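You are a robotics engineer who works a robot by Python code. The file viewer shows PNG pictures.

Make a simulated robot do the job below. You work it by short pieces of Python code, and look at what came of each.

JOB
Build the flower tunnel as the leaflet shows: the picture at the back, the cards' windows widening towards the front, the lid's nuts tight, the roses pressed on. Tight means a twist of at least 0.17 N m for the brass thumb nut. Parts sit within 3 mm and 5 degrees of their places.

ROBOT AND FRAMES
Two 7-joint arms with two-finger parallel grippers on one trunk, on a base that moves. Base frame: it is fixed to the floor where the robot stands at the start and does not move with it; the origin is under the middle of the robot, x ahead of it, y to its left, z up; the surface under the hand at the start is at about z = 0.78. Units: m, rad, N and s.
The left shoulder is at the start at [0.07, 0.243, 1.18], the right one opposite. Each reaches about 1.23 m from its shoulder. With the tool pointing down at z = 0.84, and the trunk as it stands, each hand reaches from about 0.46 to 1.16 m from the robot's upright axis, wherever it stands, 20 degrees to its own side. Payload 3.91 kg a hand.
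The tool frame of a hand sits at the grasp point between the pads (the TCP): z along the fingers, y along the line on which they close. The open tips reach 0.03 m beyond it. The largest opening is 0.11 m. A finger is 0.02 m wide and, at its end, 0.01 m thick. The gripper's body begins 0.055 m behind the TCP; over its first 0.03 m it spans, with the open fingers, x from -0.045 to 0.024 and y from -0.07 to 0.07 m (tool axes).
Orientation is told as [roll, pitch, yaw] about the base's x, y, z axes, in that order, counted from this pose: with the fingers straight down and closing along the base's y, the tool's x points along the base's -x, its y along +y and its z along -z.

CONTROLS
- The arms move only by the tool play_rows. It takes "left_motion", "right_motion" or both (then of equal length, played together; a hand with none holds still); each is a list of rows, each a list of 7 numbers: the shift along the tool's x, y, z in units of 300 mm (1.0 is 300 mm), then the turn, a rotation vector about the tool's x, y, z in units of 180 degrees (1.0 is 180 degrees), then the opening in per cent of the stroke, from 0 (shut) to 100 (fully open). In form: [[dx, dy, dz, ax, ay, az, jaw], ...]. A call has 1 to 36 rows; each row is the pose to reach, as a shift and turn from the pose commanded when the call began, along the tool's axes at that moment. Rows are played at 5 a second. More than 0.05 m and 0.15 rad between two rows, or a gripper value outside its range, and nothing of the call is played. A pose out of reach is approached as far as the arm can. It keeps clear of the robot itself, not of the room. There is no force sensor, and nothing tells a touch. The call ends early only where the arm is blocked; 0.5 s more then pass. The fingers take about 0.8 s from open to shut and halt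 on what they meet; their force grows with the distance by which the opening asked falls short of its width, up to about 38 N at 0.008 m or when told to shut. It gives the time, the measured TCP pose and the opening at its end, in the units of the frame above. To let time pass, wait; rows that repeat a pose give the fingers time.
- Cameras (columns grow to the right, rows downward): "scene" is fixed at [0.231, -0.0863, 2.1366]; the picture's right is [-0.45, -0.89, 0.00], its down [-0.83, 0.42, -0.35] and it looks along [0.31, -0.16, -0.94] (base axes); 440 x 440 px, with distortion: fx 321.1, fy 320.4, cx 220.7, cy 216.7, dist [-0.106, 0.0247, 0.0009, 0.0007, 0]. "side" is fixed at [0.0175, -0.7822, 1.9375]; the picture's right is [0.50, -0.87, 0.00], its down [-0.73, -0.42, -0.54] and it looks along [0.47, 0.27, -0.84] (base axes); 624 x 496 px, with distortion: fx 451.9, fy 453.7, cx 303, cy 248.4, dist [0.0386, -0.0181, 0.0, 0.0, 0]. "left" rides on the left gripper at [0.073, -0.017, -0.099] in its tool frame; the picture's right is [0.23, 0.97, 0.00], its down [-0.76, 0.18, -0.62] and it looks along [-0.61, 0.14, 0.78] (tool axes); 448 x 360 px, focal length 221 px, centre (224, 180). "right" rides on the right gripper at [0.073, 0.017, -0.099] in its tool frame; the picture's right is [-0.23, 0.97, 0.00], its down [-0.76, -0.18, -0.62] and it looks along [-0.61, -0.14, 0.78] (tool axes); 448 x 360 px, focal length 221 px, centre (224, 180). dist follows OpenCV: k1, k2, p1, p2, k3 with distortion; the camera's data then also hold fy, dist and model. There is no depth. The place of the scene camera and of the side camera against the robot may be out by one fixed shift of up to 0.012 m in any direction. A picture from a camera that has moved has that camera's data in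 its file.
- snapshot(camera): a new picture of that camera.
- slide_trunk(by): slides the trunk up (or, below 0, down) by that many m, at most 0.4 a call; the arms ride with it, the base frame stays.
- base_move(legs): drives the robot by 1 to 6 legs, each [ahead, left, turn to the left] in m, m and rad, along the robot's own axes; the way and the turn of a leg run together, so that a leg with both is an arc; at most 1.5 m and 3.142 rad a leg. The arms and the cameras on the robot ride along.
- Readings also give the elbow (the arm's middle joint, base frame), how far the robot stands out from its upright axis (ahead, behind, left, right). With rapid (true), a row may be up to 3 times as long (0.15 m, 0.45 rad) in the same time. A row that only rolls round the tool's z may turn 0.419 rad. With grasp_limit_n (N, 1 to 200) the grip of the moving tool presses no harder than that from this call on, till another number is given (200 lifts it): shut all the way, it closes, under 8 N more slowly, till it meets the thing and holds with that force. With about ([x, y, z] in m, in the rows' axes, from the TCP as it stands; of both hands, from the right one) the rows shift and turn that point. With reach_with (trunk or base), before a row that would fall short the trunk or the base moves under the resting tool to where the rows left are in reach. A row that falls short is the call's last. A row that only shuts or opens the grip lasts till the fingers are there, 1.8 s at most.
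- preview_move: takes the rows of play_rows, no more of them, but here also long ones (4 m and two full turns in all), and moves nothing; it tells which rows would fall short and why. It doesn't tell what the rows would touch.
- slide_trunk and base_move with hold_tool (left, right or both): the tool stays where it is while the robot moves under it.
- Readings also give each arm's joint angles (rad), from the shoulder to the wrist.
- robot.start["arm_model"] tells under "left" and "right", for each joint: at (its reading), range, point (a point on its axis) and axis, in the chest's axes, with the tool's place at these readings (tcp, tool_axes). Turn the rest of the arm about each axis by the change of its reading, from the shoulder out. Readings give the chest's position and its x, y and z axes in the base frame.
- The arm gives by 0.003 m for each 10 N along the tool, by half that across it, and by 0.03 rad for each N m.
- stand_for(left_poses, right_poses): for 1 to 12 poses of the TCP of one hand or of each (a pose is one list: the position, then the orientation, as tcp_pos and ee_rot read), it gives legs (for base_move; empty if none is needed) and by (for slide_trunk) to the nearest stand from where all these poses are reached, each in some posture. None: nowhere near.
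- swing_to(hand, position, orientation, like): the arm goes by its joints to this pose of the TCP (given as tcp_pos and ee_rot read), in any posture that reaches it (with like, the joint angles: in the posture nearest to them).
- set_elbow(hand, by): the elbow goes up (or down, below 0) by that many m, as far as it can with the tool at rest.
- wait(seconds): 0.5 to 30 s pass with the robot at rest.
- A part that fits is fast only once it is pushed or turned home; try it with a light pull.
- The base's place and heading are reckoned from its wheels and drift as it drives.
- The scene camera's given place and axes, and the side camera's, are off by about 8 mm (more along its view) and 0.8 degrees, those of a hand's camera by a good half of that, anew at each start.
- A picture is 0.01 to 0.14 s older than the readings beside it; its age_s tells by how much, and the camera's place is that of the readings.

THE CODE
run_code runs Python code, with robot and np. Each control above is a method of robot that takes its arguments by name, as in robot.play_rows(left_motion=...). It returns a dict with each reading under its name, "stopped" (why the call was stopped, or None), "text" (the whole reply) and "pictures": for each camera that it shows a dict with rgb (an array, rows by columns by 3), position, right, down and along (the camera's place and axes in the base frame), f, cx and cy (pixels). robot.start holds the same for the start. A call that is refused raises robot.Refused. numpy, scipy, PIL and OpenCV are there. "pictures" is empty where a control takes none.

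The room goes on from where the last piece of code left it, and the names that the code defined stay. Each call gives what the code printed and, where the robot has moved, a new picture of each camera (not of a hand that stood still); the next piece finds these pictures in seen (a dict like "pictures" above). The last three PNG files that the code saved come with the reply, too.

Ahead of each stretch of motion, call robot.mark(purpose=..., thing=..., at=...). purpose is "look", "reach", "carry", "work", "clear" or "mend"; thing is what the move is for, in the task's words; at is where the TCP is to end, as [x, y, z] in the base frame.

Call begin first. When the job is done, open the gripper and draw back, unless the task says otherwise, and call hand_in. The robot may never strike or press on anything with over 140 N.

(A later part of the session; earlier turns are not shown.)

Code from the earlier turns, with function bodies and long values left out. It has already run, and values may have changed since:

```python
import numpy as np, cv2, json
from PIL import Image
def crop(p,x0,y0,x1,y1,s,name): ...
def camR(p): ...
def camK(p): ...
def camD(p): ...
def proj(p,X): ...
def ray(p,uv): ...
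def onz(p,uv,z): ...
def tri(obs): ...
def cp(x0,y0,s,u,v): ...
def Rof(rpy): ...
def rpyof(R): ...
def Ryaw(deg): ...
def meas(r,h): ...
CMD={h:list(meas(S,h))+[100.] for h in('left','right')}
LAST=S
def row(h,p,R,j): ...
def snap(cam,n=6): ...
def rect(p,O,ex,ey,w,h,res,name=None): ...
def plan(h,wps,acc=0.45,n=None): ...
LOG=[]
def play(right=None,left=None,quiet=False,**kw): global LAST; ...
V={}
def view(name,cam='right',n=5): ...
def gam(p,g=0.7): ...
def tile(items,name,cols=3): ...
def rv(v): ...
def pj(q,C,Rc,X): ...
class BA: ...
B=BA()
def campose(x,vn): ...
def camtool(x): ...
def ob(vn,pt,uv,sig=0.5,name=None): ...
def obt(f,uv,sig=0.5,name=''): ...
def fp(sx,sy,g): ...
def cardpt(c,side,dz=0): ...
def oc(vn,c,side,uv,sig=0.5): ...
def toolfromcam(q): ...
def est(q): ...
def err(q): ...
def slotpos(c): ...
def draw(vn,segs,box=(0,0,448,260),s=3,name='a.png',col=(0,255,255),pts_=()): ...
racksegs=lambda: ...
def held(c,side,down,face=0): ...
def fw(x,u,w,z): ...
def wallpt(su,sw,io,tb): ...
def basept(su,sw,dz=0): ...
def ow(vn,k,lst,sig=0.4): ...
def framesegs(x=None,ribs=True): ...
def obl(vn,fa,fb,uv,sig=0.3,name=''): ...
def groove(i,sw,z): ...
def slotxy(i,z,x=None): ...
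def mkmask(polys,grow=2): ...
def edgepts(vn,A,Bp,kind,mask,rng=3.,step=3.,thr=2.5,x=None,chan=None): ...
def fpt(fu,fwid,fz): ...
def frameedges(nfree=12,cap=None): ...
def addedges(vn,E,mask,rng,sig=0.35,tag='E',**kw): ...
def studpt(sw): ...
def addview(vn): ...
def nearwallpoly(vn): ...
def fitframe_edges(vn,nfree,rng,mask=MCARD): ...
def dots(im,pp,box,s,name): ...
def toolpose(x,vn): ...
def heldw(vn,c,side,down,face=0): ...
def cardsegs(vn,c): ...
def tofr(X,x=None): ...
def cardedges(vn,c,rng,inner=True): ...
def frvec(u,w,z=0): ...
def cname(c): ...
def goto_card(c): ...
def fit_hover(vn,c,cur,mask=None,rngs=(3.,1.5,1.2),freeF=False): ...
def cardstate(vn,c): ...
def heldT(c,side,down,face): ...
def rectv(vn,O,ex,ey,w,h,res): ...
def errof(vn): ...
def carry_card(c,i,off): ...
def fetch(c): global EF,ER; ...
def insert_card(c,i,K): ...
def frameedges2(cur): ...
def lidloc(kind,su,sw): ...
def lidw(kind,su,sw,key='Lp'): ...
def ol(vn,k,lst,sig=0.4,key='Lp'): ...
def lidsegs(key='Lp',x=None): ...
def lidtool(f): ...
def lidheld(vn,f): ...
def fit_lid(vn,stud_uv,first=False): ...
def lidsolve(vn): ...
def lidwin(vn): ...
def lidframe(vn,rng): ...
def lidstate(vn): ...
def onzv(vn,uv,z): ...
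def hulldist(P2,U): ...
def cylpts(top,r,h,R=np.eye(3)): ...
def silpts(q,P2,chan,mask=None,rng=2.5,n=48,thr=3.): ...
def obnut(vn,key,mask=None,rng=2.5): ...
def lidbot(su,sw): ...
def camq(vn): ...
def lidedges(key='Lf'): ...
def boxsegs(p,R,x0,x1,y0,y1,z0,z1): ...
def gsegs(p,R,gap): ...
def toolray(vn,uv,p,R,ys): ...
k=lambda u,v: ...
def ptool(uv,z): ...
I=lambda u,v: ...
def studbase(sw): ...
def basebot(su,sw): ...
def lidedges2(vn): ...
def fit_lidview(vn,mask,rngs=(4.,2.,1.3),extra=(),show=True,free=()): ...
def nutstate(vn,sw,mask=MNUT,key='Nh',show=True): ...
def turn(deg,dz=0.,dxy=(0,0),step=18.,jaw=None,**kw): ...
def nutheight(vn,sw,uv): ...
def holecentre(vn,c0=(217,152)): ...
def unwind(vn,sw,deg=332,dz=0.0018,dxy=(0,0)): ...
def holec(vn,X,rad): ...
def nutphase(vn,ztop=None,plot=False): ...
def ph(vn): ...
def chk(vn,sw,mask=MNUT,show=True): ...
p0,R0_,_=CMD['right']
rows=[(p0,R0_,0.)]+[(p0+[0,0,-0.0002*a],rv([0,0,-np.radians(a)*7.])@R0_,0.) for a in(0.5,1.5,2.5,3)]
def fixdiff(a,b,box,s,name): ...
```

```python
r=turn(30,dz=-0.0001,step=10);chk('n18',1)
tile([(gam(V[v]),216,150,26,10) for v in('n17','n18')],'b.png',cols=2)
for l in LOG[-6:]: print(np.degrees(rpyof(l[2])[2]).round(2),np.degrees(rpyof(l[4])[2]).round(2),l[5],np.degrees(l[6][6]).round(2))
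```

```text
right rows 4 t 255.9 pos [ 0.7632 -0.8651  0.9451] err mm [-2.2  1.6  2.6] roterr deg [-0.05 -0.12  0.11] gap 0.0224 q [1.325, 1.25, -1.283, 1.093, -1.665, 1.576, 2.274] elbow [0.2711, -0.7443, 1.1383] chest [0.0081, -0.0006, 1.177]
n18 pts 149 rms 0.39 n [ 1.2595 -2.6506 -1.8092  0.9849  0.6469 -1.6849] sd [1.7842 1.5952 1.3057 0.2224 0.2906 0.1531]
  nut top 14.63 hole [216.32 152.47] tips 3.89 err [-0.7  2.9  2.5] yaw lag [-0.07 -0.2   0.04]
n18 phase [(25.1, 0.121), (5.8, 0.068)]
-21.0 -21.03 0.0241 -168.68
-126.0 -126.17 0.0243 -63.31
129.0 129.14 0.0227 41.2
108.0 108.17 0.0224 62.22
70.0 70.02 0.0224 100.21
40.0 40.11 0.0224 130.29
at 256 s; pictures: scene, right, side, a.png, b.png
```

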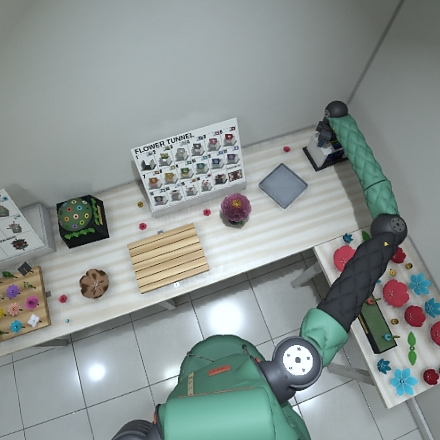

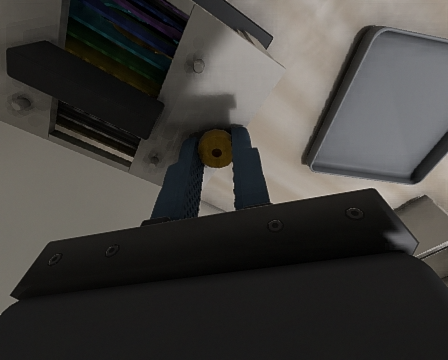

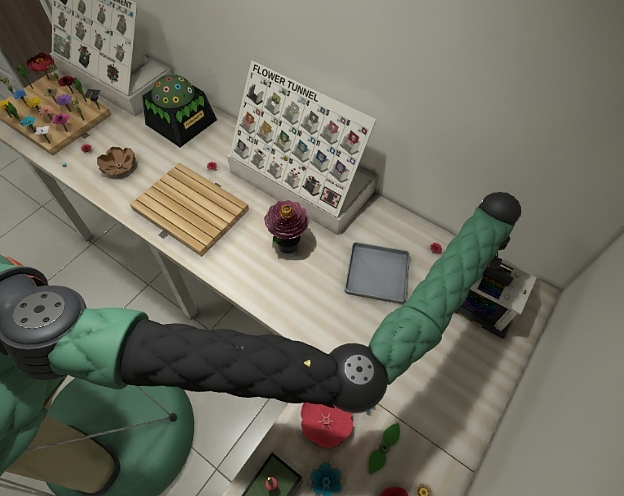

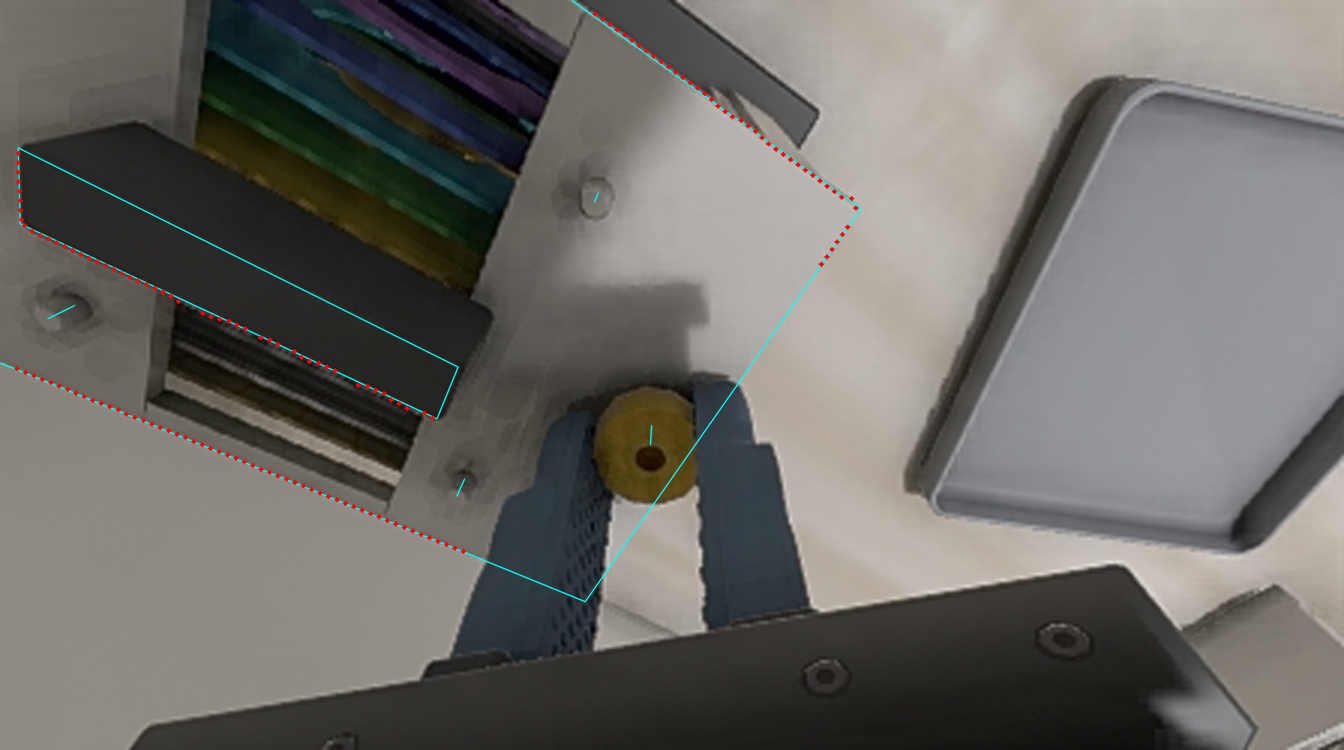

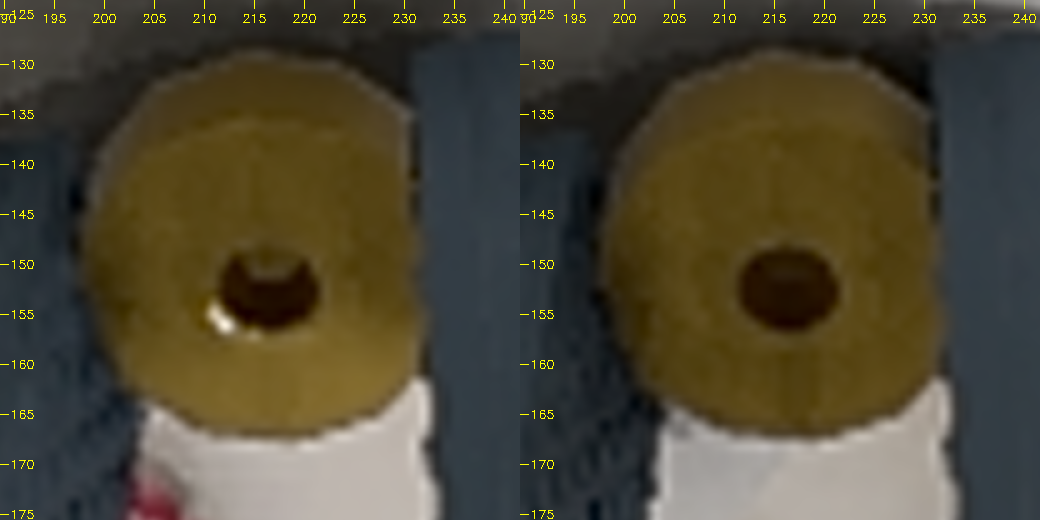

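```python
r=turn(35,dz=-0.0001,step=12);chk('n19',1)
tile([(gam(V[v]),216,150,26,10) for v in('n18','n19')],'b.png',cols=2)
```

```text
right rows 4 t 257.0 pos [ 0.764  -0.8657  0.9449] err mm [-1.4  1.   2.5] roterr deg [-0.17 -0.07  0.21] gap 0.0224 q [1.309, 1.248, -1.258, 1.091, -1.674, 1.583, 2.88] elbow [0.2717, -0.7436, 1.1352] chest [0.008, -0.0007, 1.177]
n19 pts 139 rms 0.42 n [-1.6282 -2.1886  1.0608  1.2637 -0.2216 -0.9787] sd [1.5208 1.6893 1.1868 0.2418 0.2337 0.2445]
  nut top 14.14 hole [216.32 152.48] tips 3.77 err [-0.5  2.2  2.5] yaw lag [-0.18 -0.11  0.31]
n19 phase [(25.6, 0.079), (7.0, 0.078)]
at 257 s; pictures: scene, right, side, a.png, b.png
```

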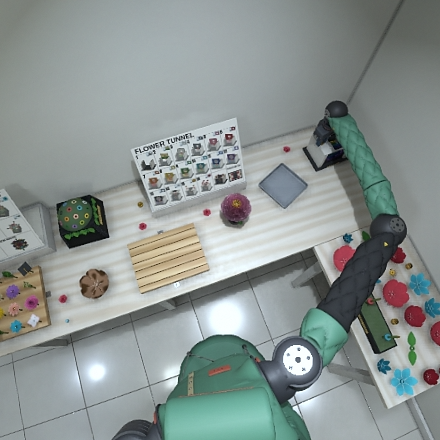

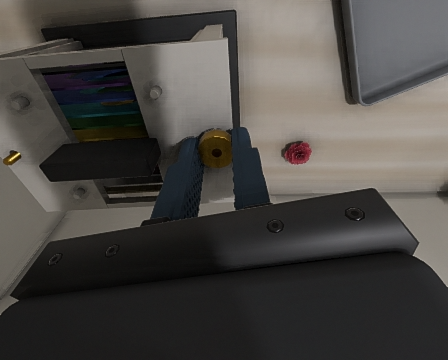

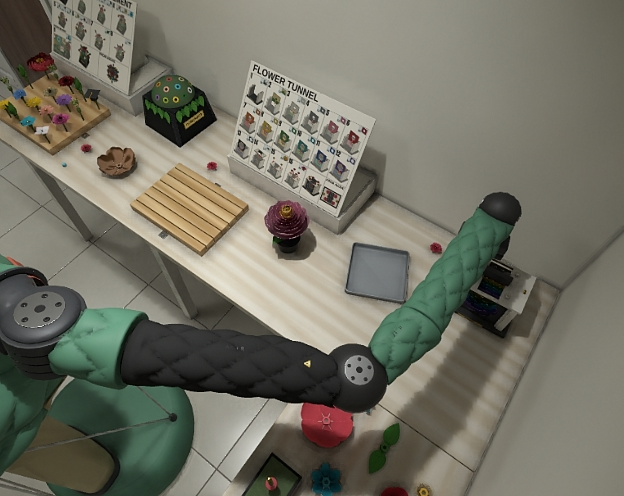

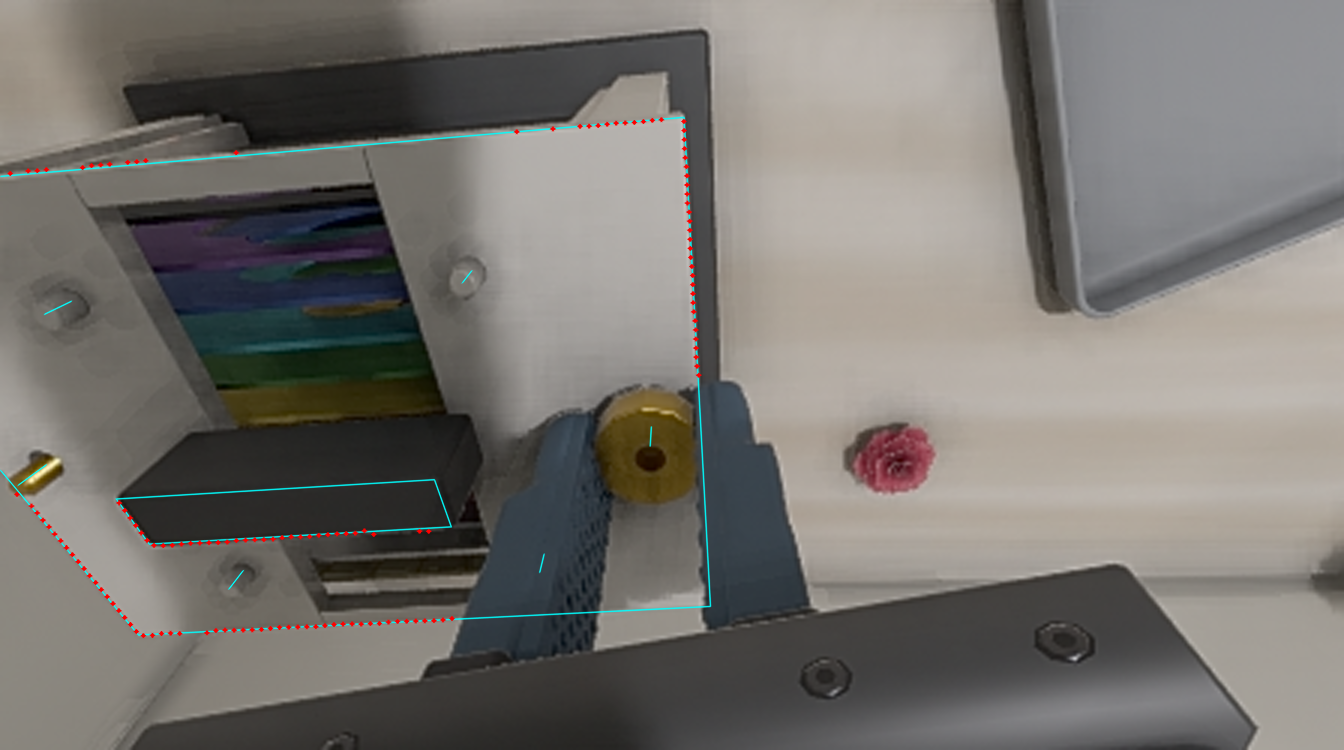

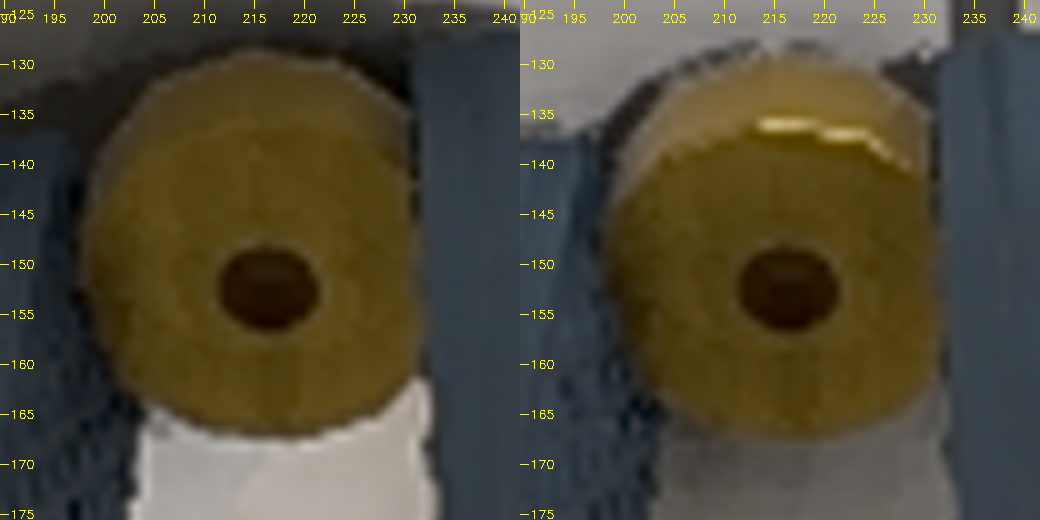

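```python
import inspect
print(LAST['text'])
print({k:np.round(B.x[k],4) for k in B.x if not k.startswith('n_') and np.size(B.x[k])<8 and (k in('F','Fd','stud','Lf','Ld','Nh','nutL') or k.startswith('rose') or k.startswith('nut'))})
print(list(V.keys())[-20:])
view('tmp','right',8);crop(gam(V['tmp']),0,0,448,360,2,'a.png')
```

```text
time_s: 257.0
left_tcp_pos: [0.4483, 0.6793, 1.1395]
left_ee_rot: [0.0, 0.002, 0.787]
left_finger_gap: 0.1101
left_joint angles: [1.627, 1.815, -1.295, 2.073, -1.419, 1.861, -2.073]
left_elbow: [-0.0267, 0.7753, 1.1827]
right_tcp_pos: [0.764, -0.8657, 0.9449]
right_ee_rot: [-0.003, -0.001, 0.091]
right_finger_gap: 0.0224
right_joint angles: [1.309, 1.248, -1.258, 1.091, -1.674, 1.583, 2.88]
right_elbow: [0.2717, -0.7436, 1.1352]
right joints allow a turn about the tool's z of: [0.0, -5.76]
trunk travel left (down, up): [-0.625, 0.315]
robot x, y, heading: [0.004, 0.0004, -0.001]
stands out: [0.81, 0.27, 0.852, 0.924]
chest position: [0.008, -0.0007, 1.177]
chest axes: [[1.0, 0.0, -0.0058], [0.0, 1.0, 0.0004], [0.0058, -0.0004, 1.0]]
{'rose_frame': array([ 0.8621, -0.7728,  0.7895]), 'rose_leaf': array([0.8066, 0.0084, 0.7924]), 'rose_far': array([0.6597, 0.434 , 0.7952]), 'nutL': array([ 0.9119, -0.0224,  0.7892]), 'rose_mid': array([ 0.7381, -0.2764,  0.7884]), 'F': array([ 0.7583, -0.9385, -0.073 ]), 'nutR': array([ 0.6493, -0.8908,  0.7925]), 'stud': array([0.0738, 0.92  ]), 'nutD': array([0.0114, 0.0098]), 'Lf': array([ 0.7578, -0.9389, -0.0723,  0.9111]), 'Nh': array([ 0.0005, -0.0001,  0.0226])}
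['n1', 'n2', 'n3', 'n4', 'n5', 'n6', 'n7', 'n8', 'n9', 'n10', 'n11', 'n12', 'n13', 'n14', 'n15', 'n16', 'side6', 'n17', 'n18', 'n19']
at 257 s; pictures: a.png
```

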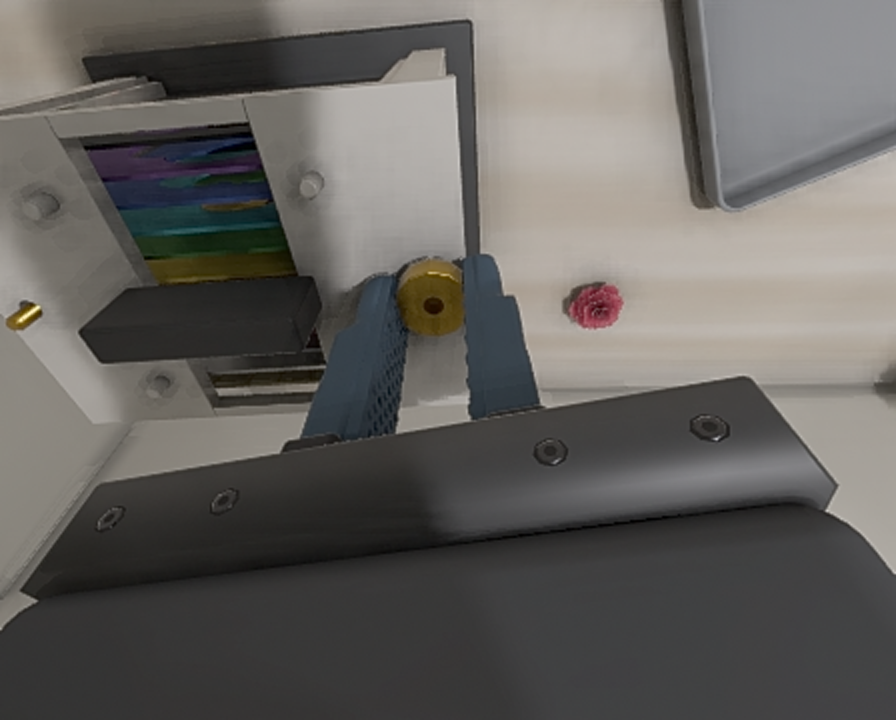

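```python
robot.mark(purpose='work',thing='brass thumb nut',at=[0.764,-0.8655,0.945])
unwind('n20',1,deg=315,dz=0.001)
```

```text
right rows 15 t 261.0 pos [ 0.764  -0.8654  0.9454] err mm [-1.4  1.3  2. ] roterr deg [-0.11 -0.13  0.41] gap 0.0333 q [1.344, 1.251, -1.314, 1.093, -1.653, 1.567, -2.618] elbow [0.2711, -0.7442, 1.1442] chest [0.0064, 0.0002, 1.1776]
n20 pts 96 rms 0.15 n [-0.46   -0.2217 -0.9629  0.2098 -0.0483  0.3799] sd [1.4419 1.7561 1.4937 0.319  0.2163 0.333 ]
stud in tool [ 0.1139 -0.8342 25.329 ] tips above lid 4.2516700633097315 nut top (np.float64(13.635864718731794), array([0.1089, 0.0701])) [-1.1425  2.4379  1.9745]
at 261 s; pictures: scene, right, side, a.png
```

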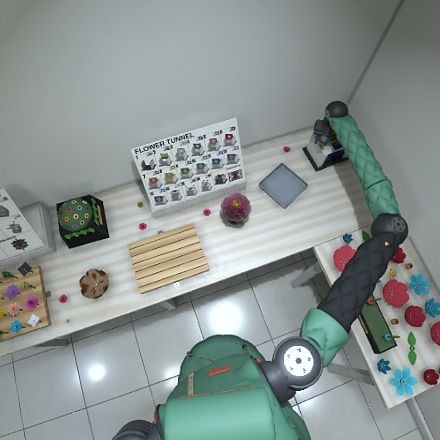

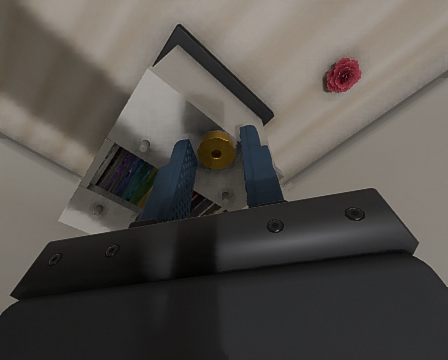

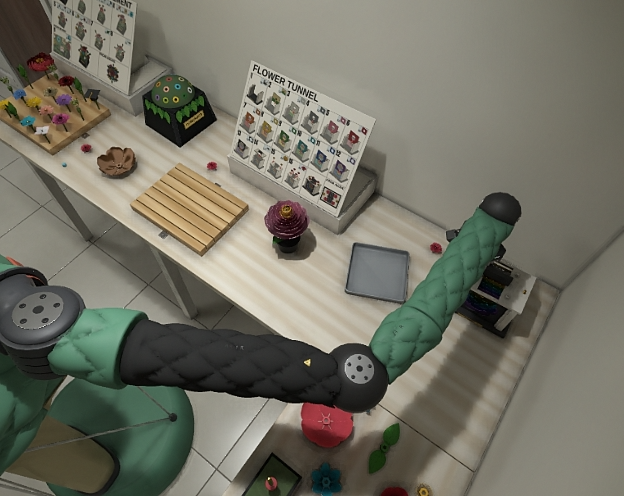

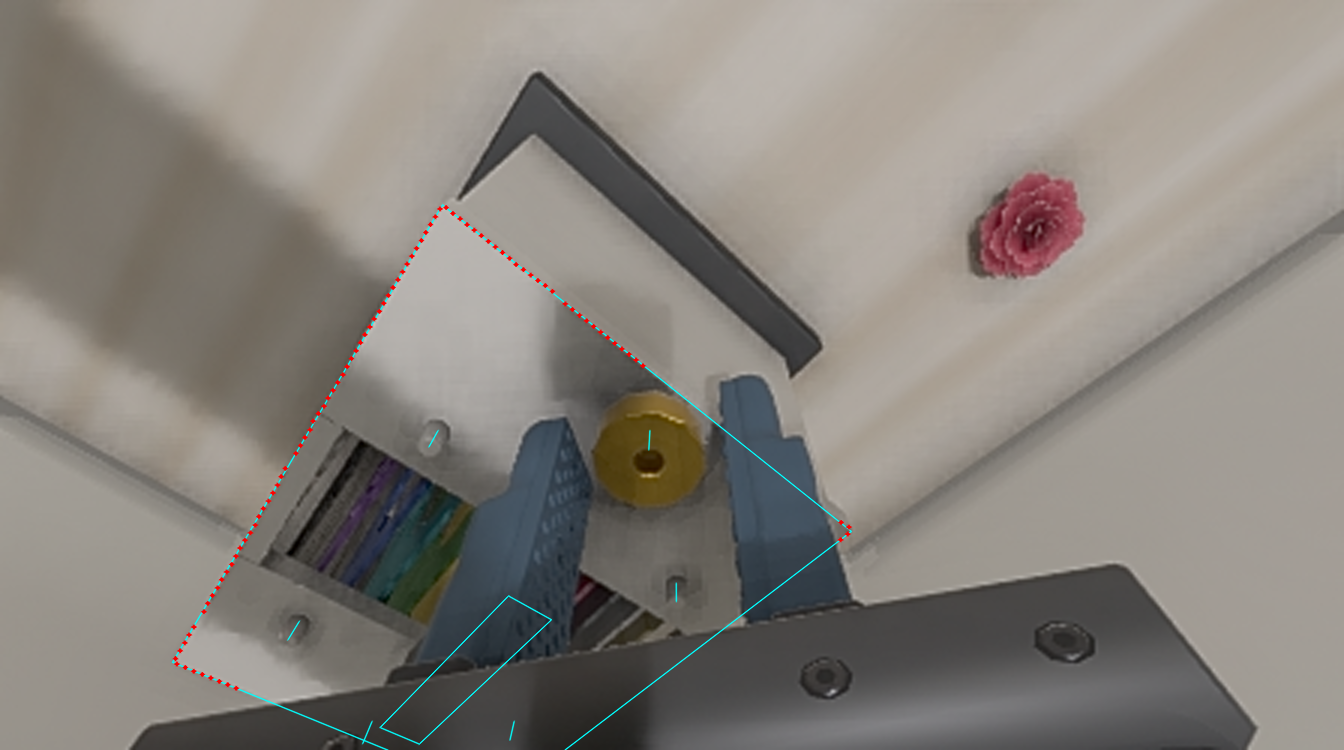

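```python
p0,R0_,_=CMD['right']
play(right=[(p0+[-0.0003,-0.0004,-0.0003],R0_,0.)],grasp_limit_n=14)
chk('n21',1,show=False)
turn(100,dz=-0.0003,step=20)
chk('n22',1)
```

```text
right rows 1 t 262.7 pos [ 0.7629 -0.8657  0.9449] err mm [-2.2  1.4  1.8] roterr deg [ 0.01 -0.08  0.01] gap 0.0226 q [1.342, 1.253, -1.314, 1.094, -1.653, 1.566, -2.611] elbow [0.2711, -0.7442, 1.1442] chest [0.0062, 0.0002, 1.1776]
n21 pts 104 rms 0.14 n [-0.8158 -0.2239 -0.1974  0.7234 -0.0902  0.2497] sd [1.4268 1.7289 1.451  0.3187 0.2205 0.3148]
  nut top 13.55 hole [216.33 154.02] tips 3.83 err [-1.5  2.8  1.9] yaw lag [-0.06 -0.18  0.02]
n21 phase [(22.7, 0.36), (21.4, 0.115)]
right rows 6 t 264.3 pos [ 0.7629 -0.866   0.9445] err mm [-2.2  1.1  1.7] roterr deg [ 0.2  -0.06 -0.09] gap 0.0226 q [1.326, 1.25, -1.288, 1.089, -1.658, 1.573, -0.869] elbow [0.2726, -0.7404, 1.138] chest [0.0065, 0.0001, 1.1779]
n22 pts 109 rms 0.19 n [ 0.4694 -0.012  -1.9252 -0.0293  0.2468 -0.4348] sd [1.7686 1.9042 1.5523 0.2971 0.2328 0.4318]
  nut top 14.52 hole [216.64 154.4 ] tips 2.87 err [-2.   2.4  1.2] yaw lag [ 0.19 -0.06 -0.12]
n22 phase [(23.6, 0.32), (21.3, 0.19)]
at 264 s; pictures: scene, right, side, a.png
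```

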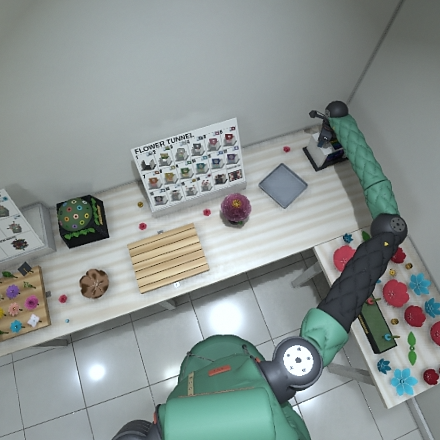

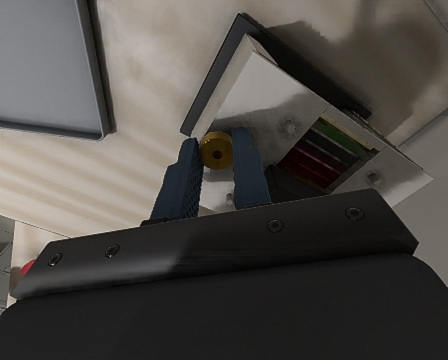

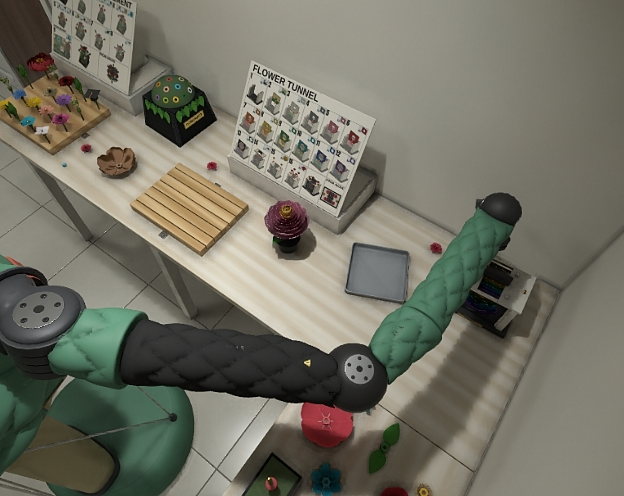

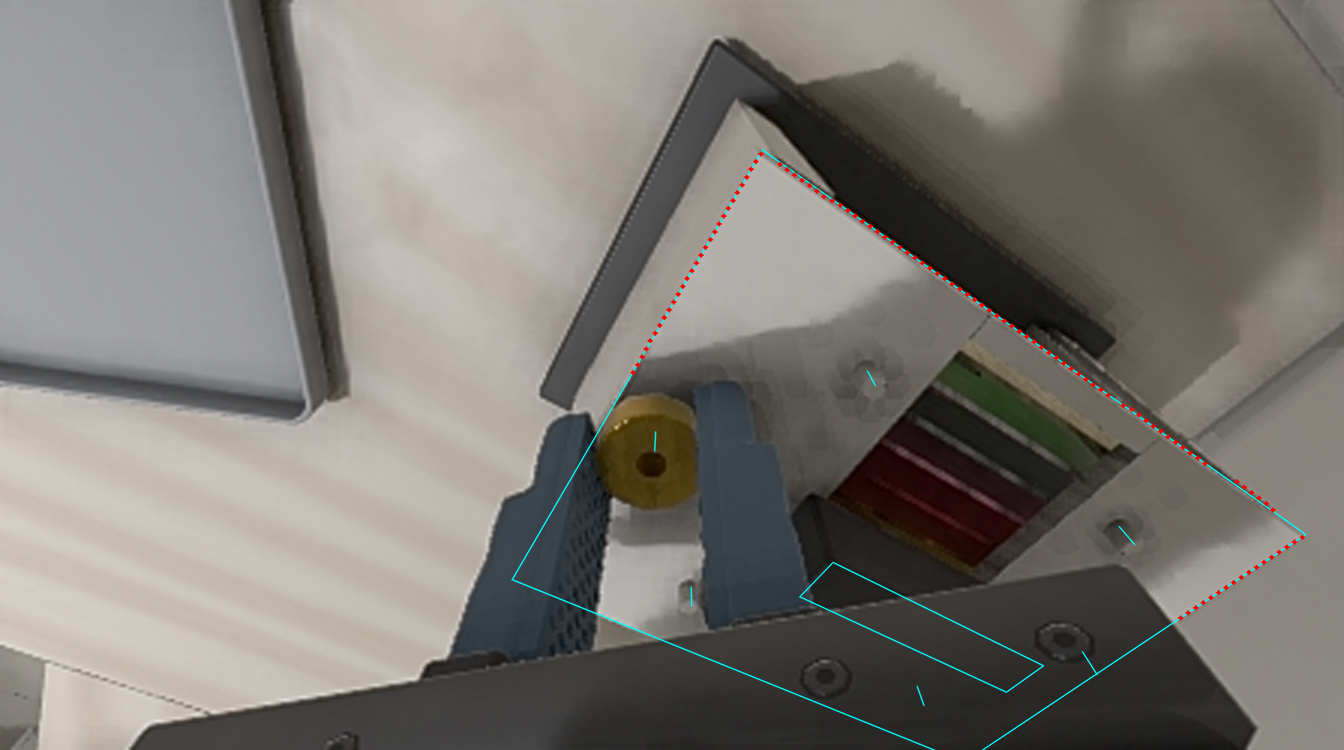

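```python
turn(110,dz=-0.0002,step=22)
chk('n23',1)
```

```text
right rows 6 t 265.9 pos [ 0.7625 -0.8664  0.9442] err mm [-2.6  0.7  1.6] roterr deg [-0.05 -0.2  -0.11] gap 0.0226 q [1.293, 1.25, -1.246, 1.094, -1.676, 1.576, 1.052] elbow [0.2707, -0.7465, 1.1333] chest [0.0079, -0.0006, 1.1803]
n23 pts 162 rms 0.33 n [ 2.8073  3.5989  2.1701  1.1467  0.071  -0.1928] sd [1.6473 1.4498 1.508  0.2034 0.218  0.1993]
  nut top 13.38 hole [216.84 154.32] tips 3.19 err [-1.3  1.8  1.7] yaw lag [ 0.09 -0.06  0.04]
n23 phase [(22.6, 0.201), (21.4, 0.119)]
at 266 s; pictures: scene, right, side, a.png
```

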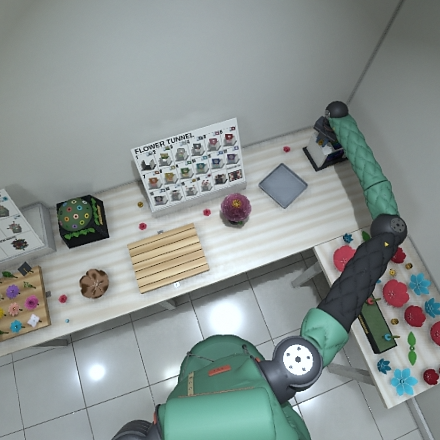

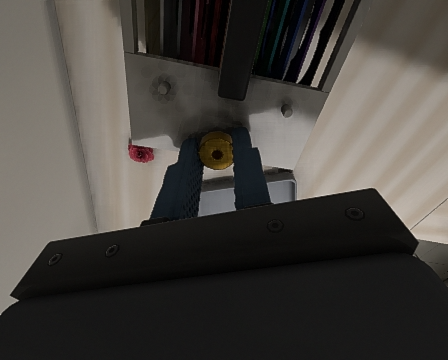

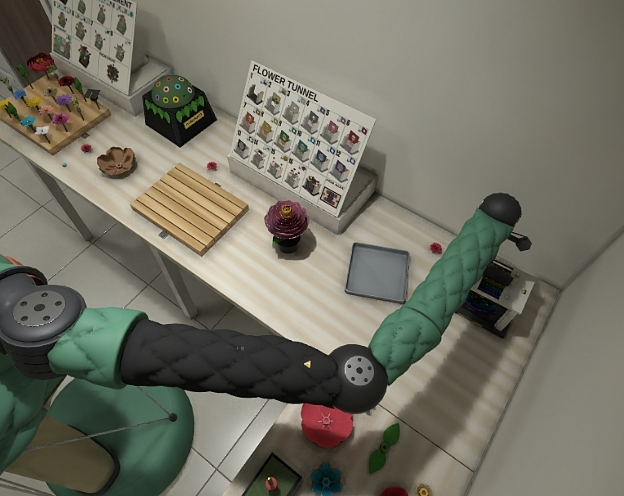

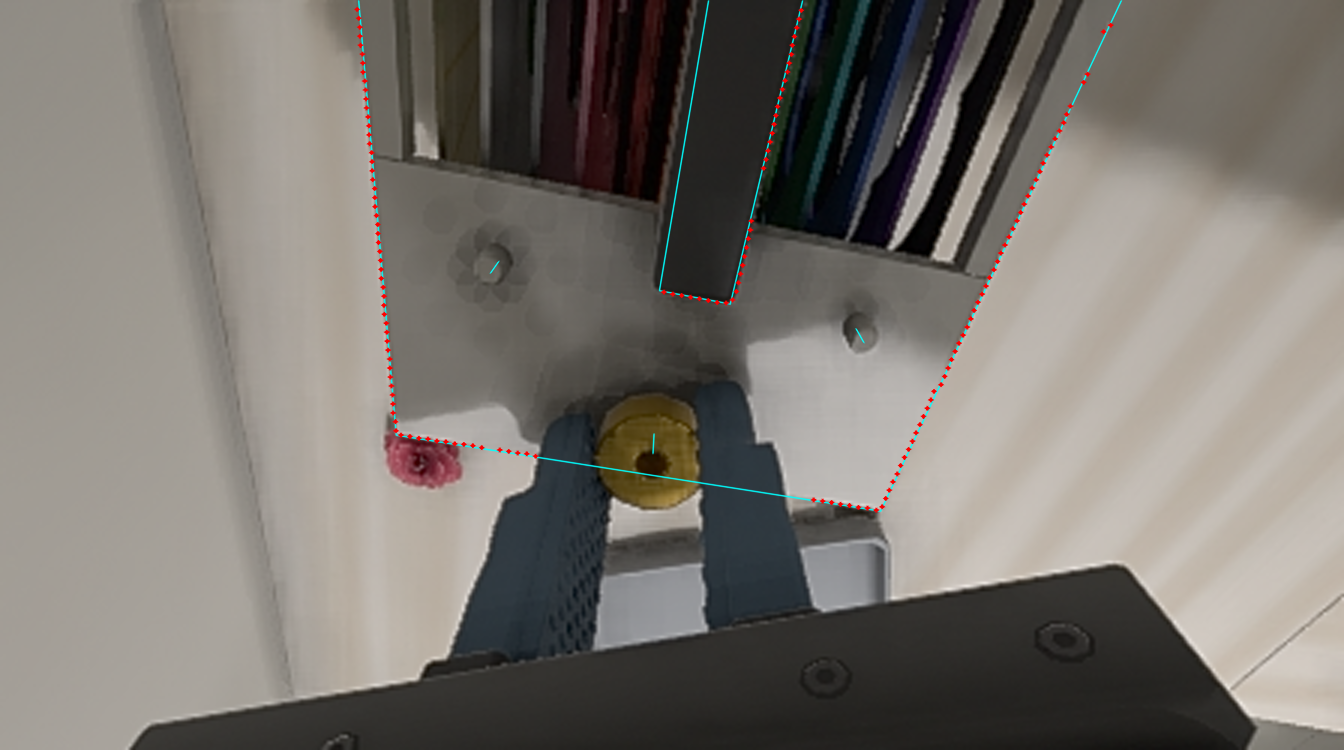

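```python
turn(105,dz=-0.0002,step=22)
chk('n24',1)
```

```text
right rows 6 t 267.5 pos [ 0.7621 -0.8663  0.9445] err mm [-3.   0.8  2.1] roterr deg [ 0.02 -0.17  0.16] gap 0.0226 q [1.306, 1.25, -1.262, 1.093, -1.669, 1.574, 2.883] elbow [0.2702, -0.7449, 1.1375] chest [0.0075, 0.0002, 1.18]
n24 pts 174 rms 0.34 n [-0.7979 -1.4277 -2.4988  1.2949 -0.3563 -1.9018] sd [1.5237 1.6932 1.3567 0.2439 0.2309 0.2427]
  nut top 14.60 hole [216.69 154.47] tips 2.12 err [-0.6  2.1  0.8] yaw lag [-0.02 -0.34 -0.06]
n24 phase [(22.2, 0.283), (21.4, 0.12)]
at 267 s; pictures: scene, right, side, a.png
```

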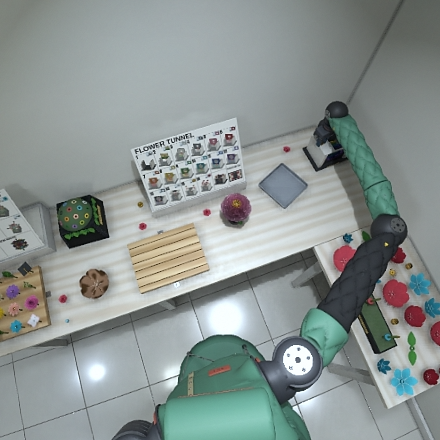

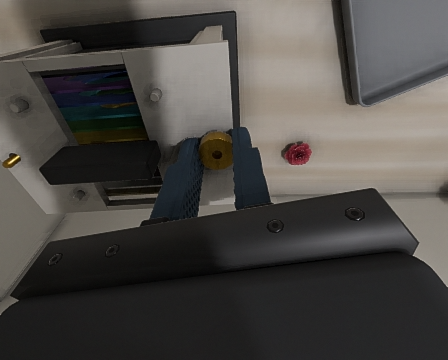

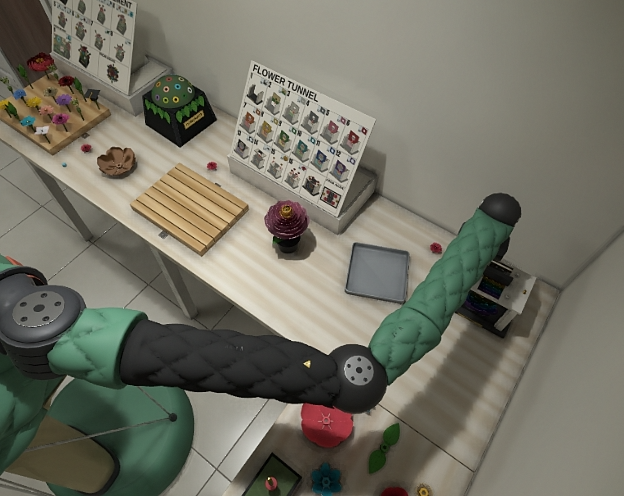

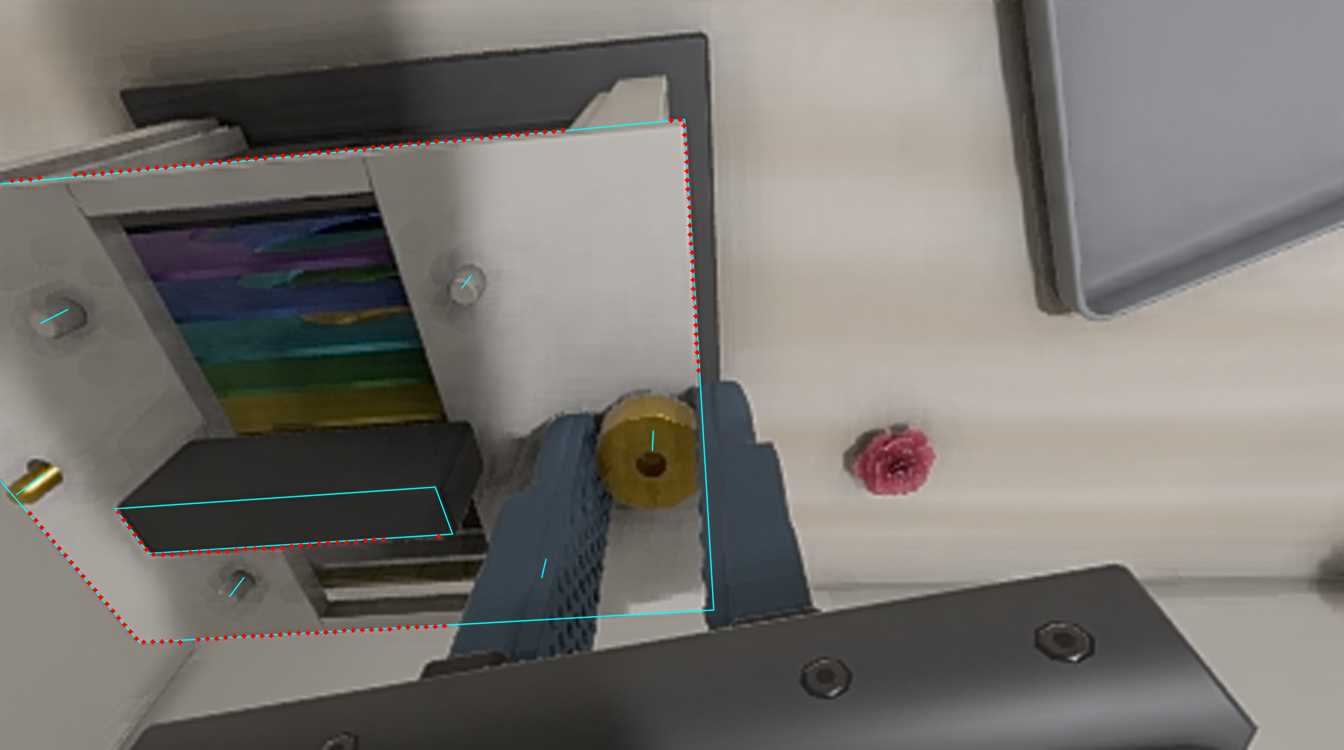

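```python
for vn in ['n%d'%i for i in range(1,25)]:
    q=V[vn]
    try: hc=holecentre(vn).round(2)
    except Exception as e: hc=None
    y=np.degrees(rpyof(q['cmd'][1]))[2]
    s=''
    if 'n_'+vn in B.x:
        p,R=toolpose(B.x,vn);s='true %s h %.2f'%((p*1e3).round(1),nutheight(vn,1,hc)[0])
    print(vn,'yaw %.0f'%y,'cmd',(q['cmd'][0]*1e3).round(1),'tcp',(q['tcp']*1e3).round(1),'gap',q['gap'],'hole',hc,s)
a=gam(V['n19']);b=gam(V['n24'])
def cr(im,x0,y0,x1,y1,s): return cv2.resize(im[y0:y1,x0:x1],None,fx=s,fy=s,interpolation=cv2.INTER_CUBIC)
Image.fromarray(np.vstack([cr(a,120,0,320,180,4),cr(b,120,0,320,180,4)]).transpose(0,1,2)).save('a.png')
d=np.clip(128+2*(a.astype(float)-b.astype(float)),0,255).astype(np.uint8)
Image.fromarray(cr(d,0,0,448,250,3)).save('b.png')
```

```text
n1 yaw -23 cmd [ 646.4 -891.5  868. ] tcp [ 644.8 -889.4  869.9] gap 0.0394 hole [215.58 145.95] true [ 645.3 -888.2  870.7] h -198.93
n2 yaw -23 cmd [ 650.5 -894.3  811.5] tcp [ 649.9 -893.5  813.7] gap 0.0394 hole [219.62 152.92] true [ 650.1 -892.6  811.5] h -236.43
n3 yaw -23 cmd [ 765.6 -866.2  978. ] tcp [ 763.  -865.9  979.6] gap 0.0237 hole [217.06 151.55] true [ 763.8 -864.6  980.5] h 46.51
n4 yaw -23 cmd [ 766.1 -866.7  953.5] tcp [ 764.  -865.5  955.9] gap 0.0237 hole [216.66 150.5 ] true [ 765.  -864.6  955. ] h 21.23
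n5 yaw -23 cmd [ 765.5 -867.1  947. ] tcp [ 763.4 -866.   950.1] gap 0.0237 hole [216.38 150.75] true [ 764.9 -865.2  949.4] h 16.54
n6 yaw -113 cmd [ 765.1 -867.1  945. ] tcp [ 762.2 -867.1  949.4] gap 0.0237 hole [216.3 151. ] true [ 763.2 -865.5  949.5] h 16.47
n7 yaw 127 cmd [ 765.1 -867.1  944.7] tcp [ 761.9 -864.6  950.2] gap 0.0235 hole [216.33 150.96] true [ 763.4 -864.1  949. ] h 15.90
n8 yaw 7 cmd [ 765.1 -867.1  944.3] tcp [ 763.9 -866.2  949.4] gap 0.0235 hole [216.29 150.97] true [ 765.5 -864.7  948.1] h 16.80
n9 yaw -21 cmd [ 765.1 -867.1  944.8] tcp [ 763.6 -866.9  946.9] gap 0.0325 hole [217.54 153.5 ] true [ 764.1 -865.4  946.1] h 15.88
n10 yaw -21 cmd [ 765.1 -867.1  944.8] tcp [ 762.3 -866.1  947.1] gap 0.0228 hole [216.7  153.67] 
n11 yaw 7 cmd [ 765.1 -867.1  943. ] tcp [ 763.7 -865.5  946.4] gap 0.0226 hole [216.53 153.67] true [ 763.9 -864.6  945.6] h 14.96
n12 yaw -21 cmd [ 765.1 -867.1  944.2] tcp [ 762.2 -866.7  946.5] gap 0.0328 hole [218.78 154.4 ] true [ 763.2 -865.8  945.4] h 15.42
n13 yaw -21 cmd [ 765.4 -866.7  944.2] tcp [ 761.3 -865.8  946.9] gap 0.0241 hole [217.12 154.79] 
n14 yaw -126 cmd [ 765.4 -866.7  943.7] tcp [ 763.2 -864.4  945.7] gap 0.0243 hole [216.77 154.22] true [ 763.6 -864.3  946. ] h 15.13
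n15 yaw 129 cmd [ 765.4 -866.7  943.3] tcp [ 763.5 -863.8  945.3] gap 0.0227 hole [216.36 152.56] true [ 763.3 -864.4  945.6] h 14.36
n16 yaw 108 cmd [ 765.4 -866.7  942.7] tcp [ 763.8 -863.6  945.3] gap 0.0224 hole [216.46 152.42] true [ 763.8 -864.2  945.7] h 14.24
n17 yaw 70 cmd [ 765.4 -866.7  942.6] tcp [ 762.9 -864.9  945.2] gap 0.0224 hole [216.36 152.81] true [ 763.9 -864.2  945.7] h 14.75
n18 yaw 40 cmd [ 765.4 -866.7  942.5] tcp [ 763.2 -865.1  945.1] gap 0.0224 hole [216.32 152.47] true [ 764.6 -863.8  945. ] h 14.63
n19 yaw 5 cmd [ 765.4 -866.7  942.4] tcp [ 764.  -865.7  944.9] gap 0.0224 hole [216.32 152.48] true [ 764.8 -864.5  944.9] h 14.13
n20 yaw -40 cmd [ 765.4 -866.7  943.4] tcp [ 764.  -865.4  945.4] gap 0.0333 hole [215.78 153.28] true [ 764.2 -864.3  945.4] h 13.64
n21 yaw -40 cmd [ 765.1 -867.1  943.1] tcp [ 762.9 -865.7  944.9] gap 0.0226 hole [216.33 154.02] true [ 763.6 -864.3  945. ] h 13.55
n22 yaw -140 cmd [ 765.1 -867.1  942.8] tcp [ 762.9 -866.   944.5] gap 0.0226 hole [216.64 154.4 ] true [ 763.1 -864.7  944. ] h 14.53
n23 yaw 110 cmd [ 765.1 -867.1  942.6] tcp [ 762.5 -866.4  944.2] gap 0.0226 hole [216.84 154.32] true [ 763.8 -865.3  944.3] h 13.37
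n24 yaw 5 cmd [ 765.1 -867.1  942.4] tcp [ 762.1 -866.3  944.5] gap 0.0226 hole [216.69 154.47] true [ 764.5 -865.   943.2] h 14.60
at 267 s; pictures: a.png, b.png
```

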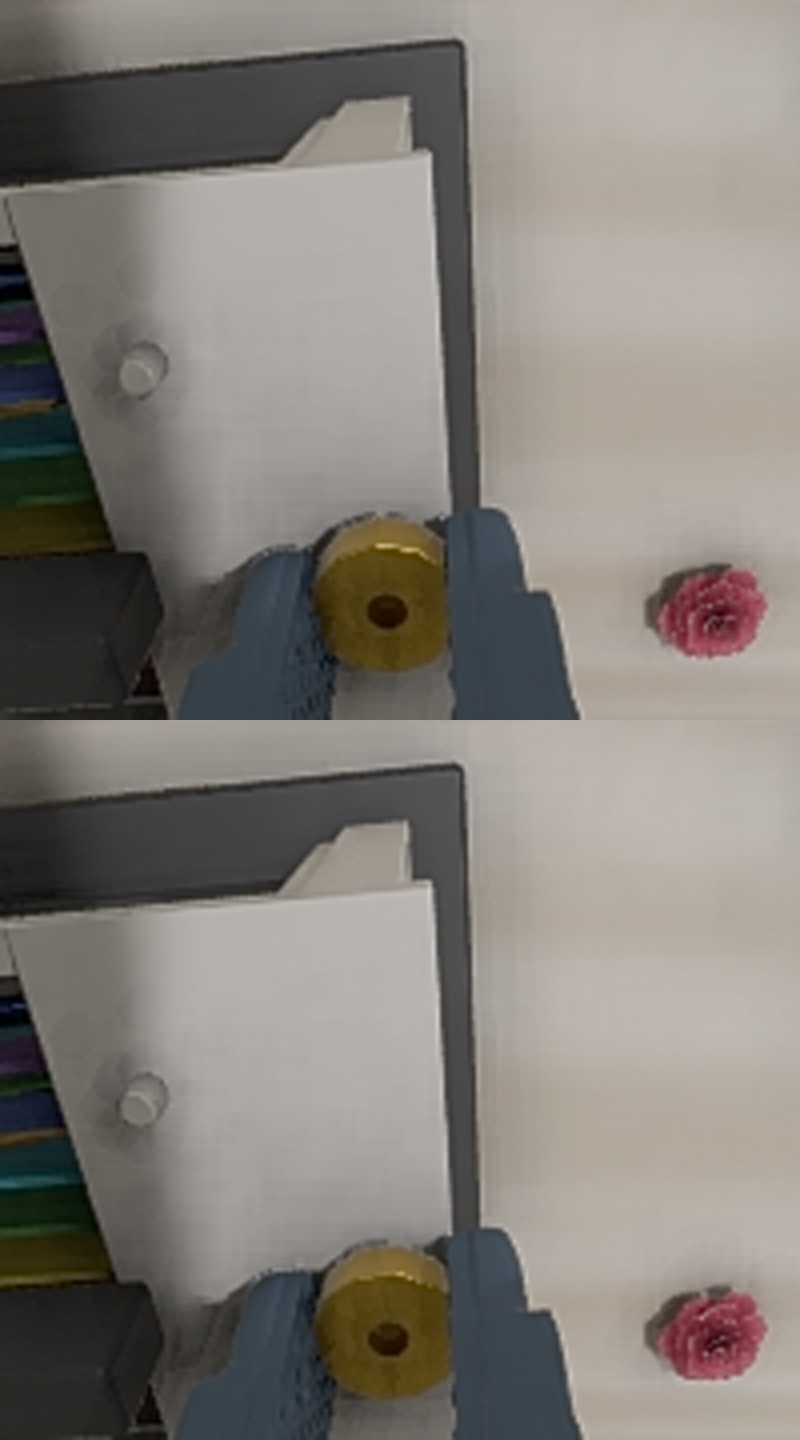

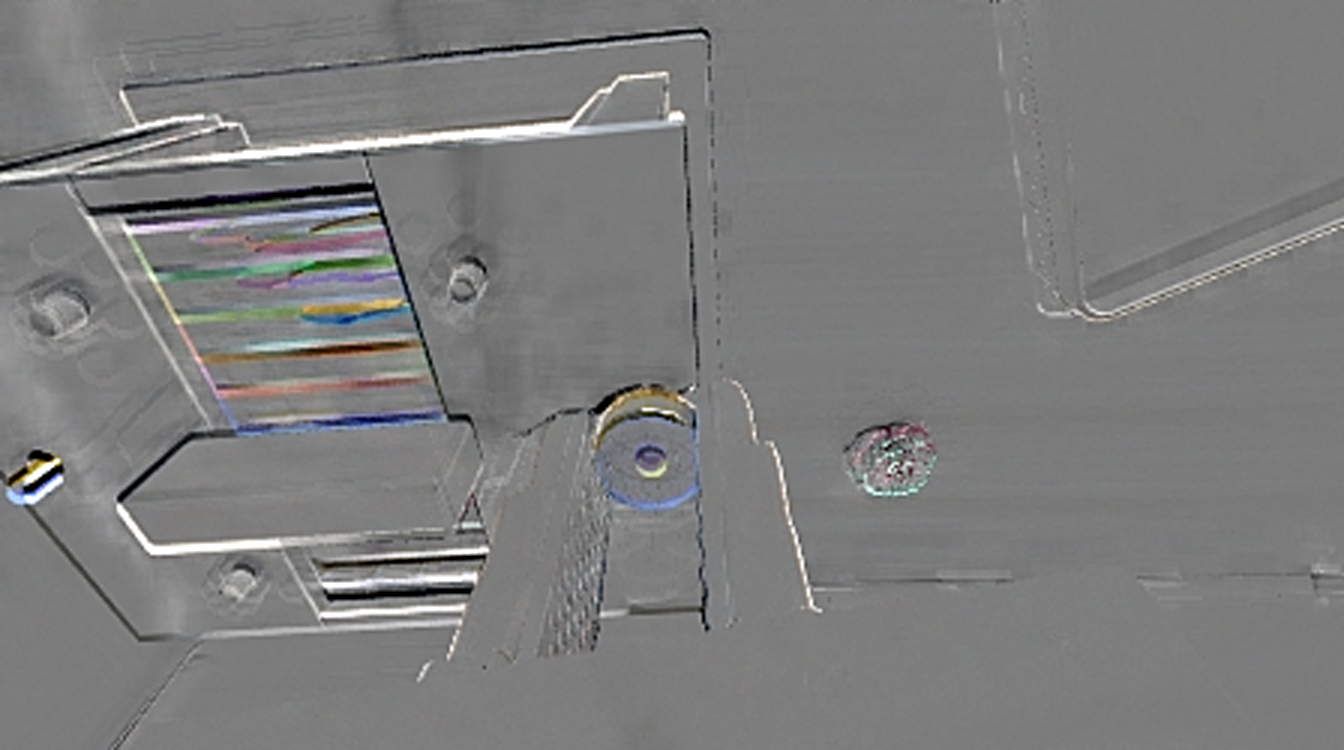

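```python
items=[]
for vn in ['n3','n4','n5','n8','n9','n11','n12','n15','n19','n20','n21','n22','n23','n24']:
    q=V[vn];hc=holecentre(vn);s=16;h=9
    im=q['f32'].astype(np.float32)
    M=np.array([[s,0,-(hc[0]-h)*s],[0,s,-(hc[1]-h)*s]],float)
    c=cv2.warpAffine(im,M,(2*h*s,2*h*s),flags=cv2.INTER_CUBIC)
    ref=np.median(c[10:40,100:180].reshape(-1,3),0)
    c=np.clip(c/ref[0]*200,0,255).astype(np.uint8);cv2.putText(c,vn,(5,20),0,0.7,(0,0,255),2);items.append(c)
items.append(np.zeros_like(items[0]))
Image.fromarray(np.vstack([np.hstack(items[i:i+5]) for i in range(0,15,5)])).save('a.png')
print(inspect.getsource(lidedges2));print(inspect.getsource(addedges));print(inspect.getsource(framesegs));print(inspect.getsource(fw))
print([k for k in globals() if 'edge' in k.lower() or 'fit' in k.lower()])
```

```text
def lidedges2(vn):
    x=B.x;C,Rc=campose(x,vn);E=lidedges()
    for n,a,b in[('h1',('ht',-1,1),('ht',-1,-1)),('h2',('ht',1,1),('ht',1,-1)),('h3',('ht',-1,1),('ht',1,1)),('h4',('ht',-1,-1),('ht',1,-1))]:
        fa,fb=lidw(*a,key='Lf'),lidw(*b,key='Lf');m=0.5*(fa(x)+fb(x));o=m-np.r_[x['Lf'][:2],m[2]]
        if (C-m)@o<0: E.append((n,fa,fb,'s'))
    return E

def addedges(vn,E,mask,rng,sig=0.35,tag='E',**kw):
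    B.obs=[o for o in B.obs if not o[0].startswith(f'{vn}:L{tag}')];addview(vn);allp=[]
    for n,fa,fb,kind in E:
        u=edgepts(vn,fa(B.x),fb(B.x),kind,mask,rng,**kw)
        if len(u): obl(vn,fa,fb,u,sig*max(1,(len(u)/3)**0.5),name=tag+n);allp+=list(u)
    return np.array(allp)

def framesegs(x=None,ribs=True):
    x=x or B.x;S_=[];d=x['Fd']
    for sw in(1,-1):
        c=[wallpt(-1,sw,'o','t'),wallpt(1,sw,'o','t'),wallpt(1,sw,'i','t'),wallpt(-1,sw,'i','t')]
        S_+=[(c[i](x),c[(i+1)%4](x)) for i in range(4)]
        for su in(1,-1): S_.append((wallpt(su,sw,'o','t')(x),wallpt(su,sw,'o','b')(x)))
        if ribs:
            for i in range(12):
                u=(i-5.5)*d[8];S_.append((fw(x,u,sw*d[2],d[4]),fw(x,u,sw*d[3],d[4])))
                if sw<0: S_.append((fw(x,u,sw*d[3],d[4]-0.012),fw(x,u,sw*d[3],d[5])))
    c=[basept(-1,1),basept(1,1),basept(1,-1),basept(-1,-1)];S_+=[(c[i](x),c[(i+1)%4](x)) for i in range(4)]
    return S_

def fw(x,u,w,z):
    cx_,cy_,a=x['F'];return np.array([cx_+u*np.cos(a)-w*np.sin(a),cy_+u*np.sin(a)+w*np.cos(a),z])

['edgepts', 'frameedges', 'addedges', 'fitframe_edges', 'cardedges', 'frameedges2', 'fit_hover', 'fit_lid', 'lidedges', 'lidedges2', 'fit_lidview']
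at 267 s; pictures: a.png
```

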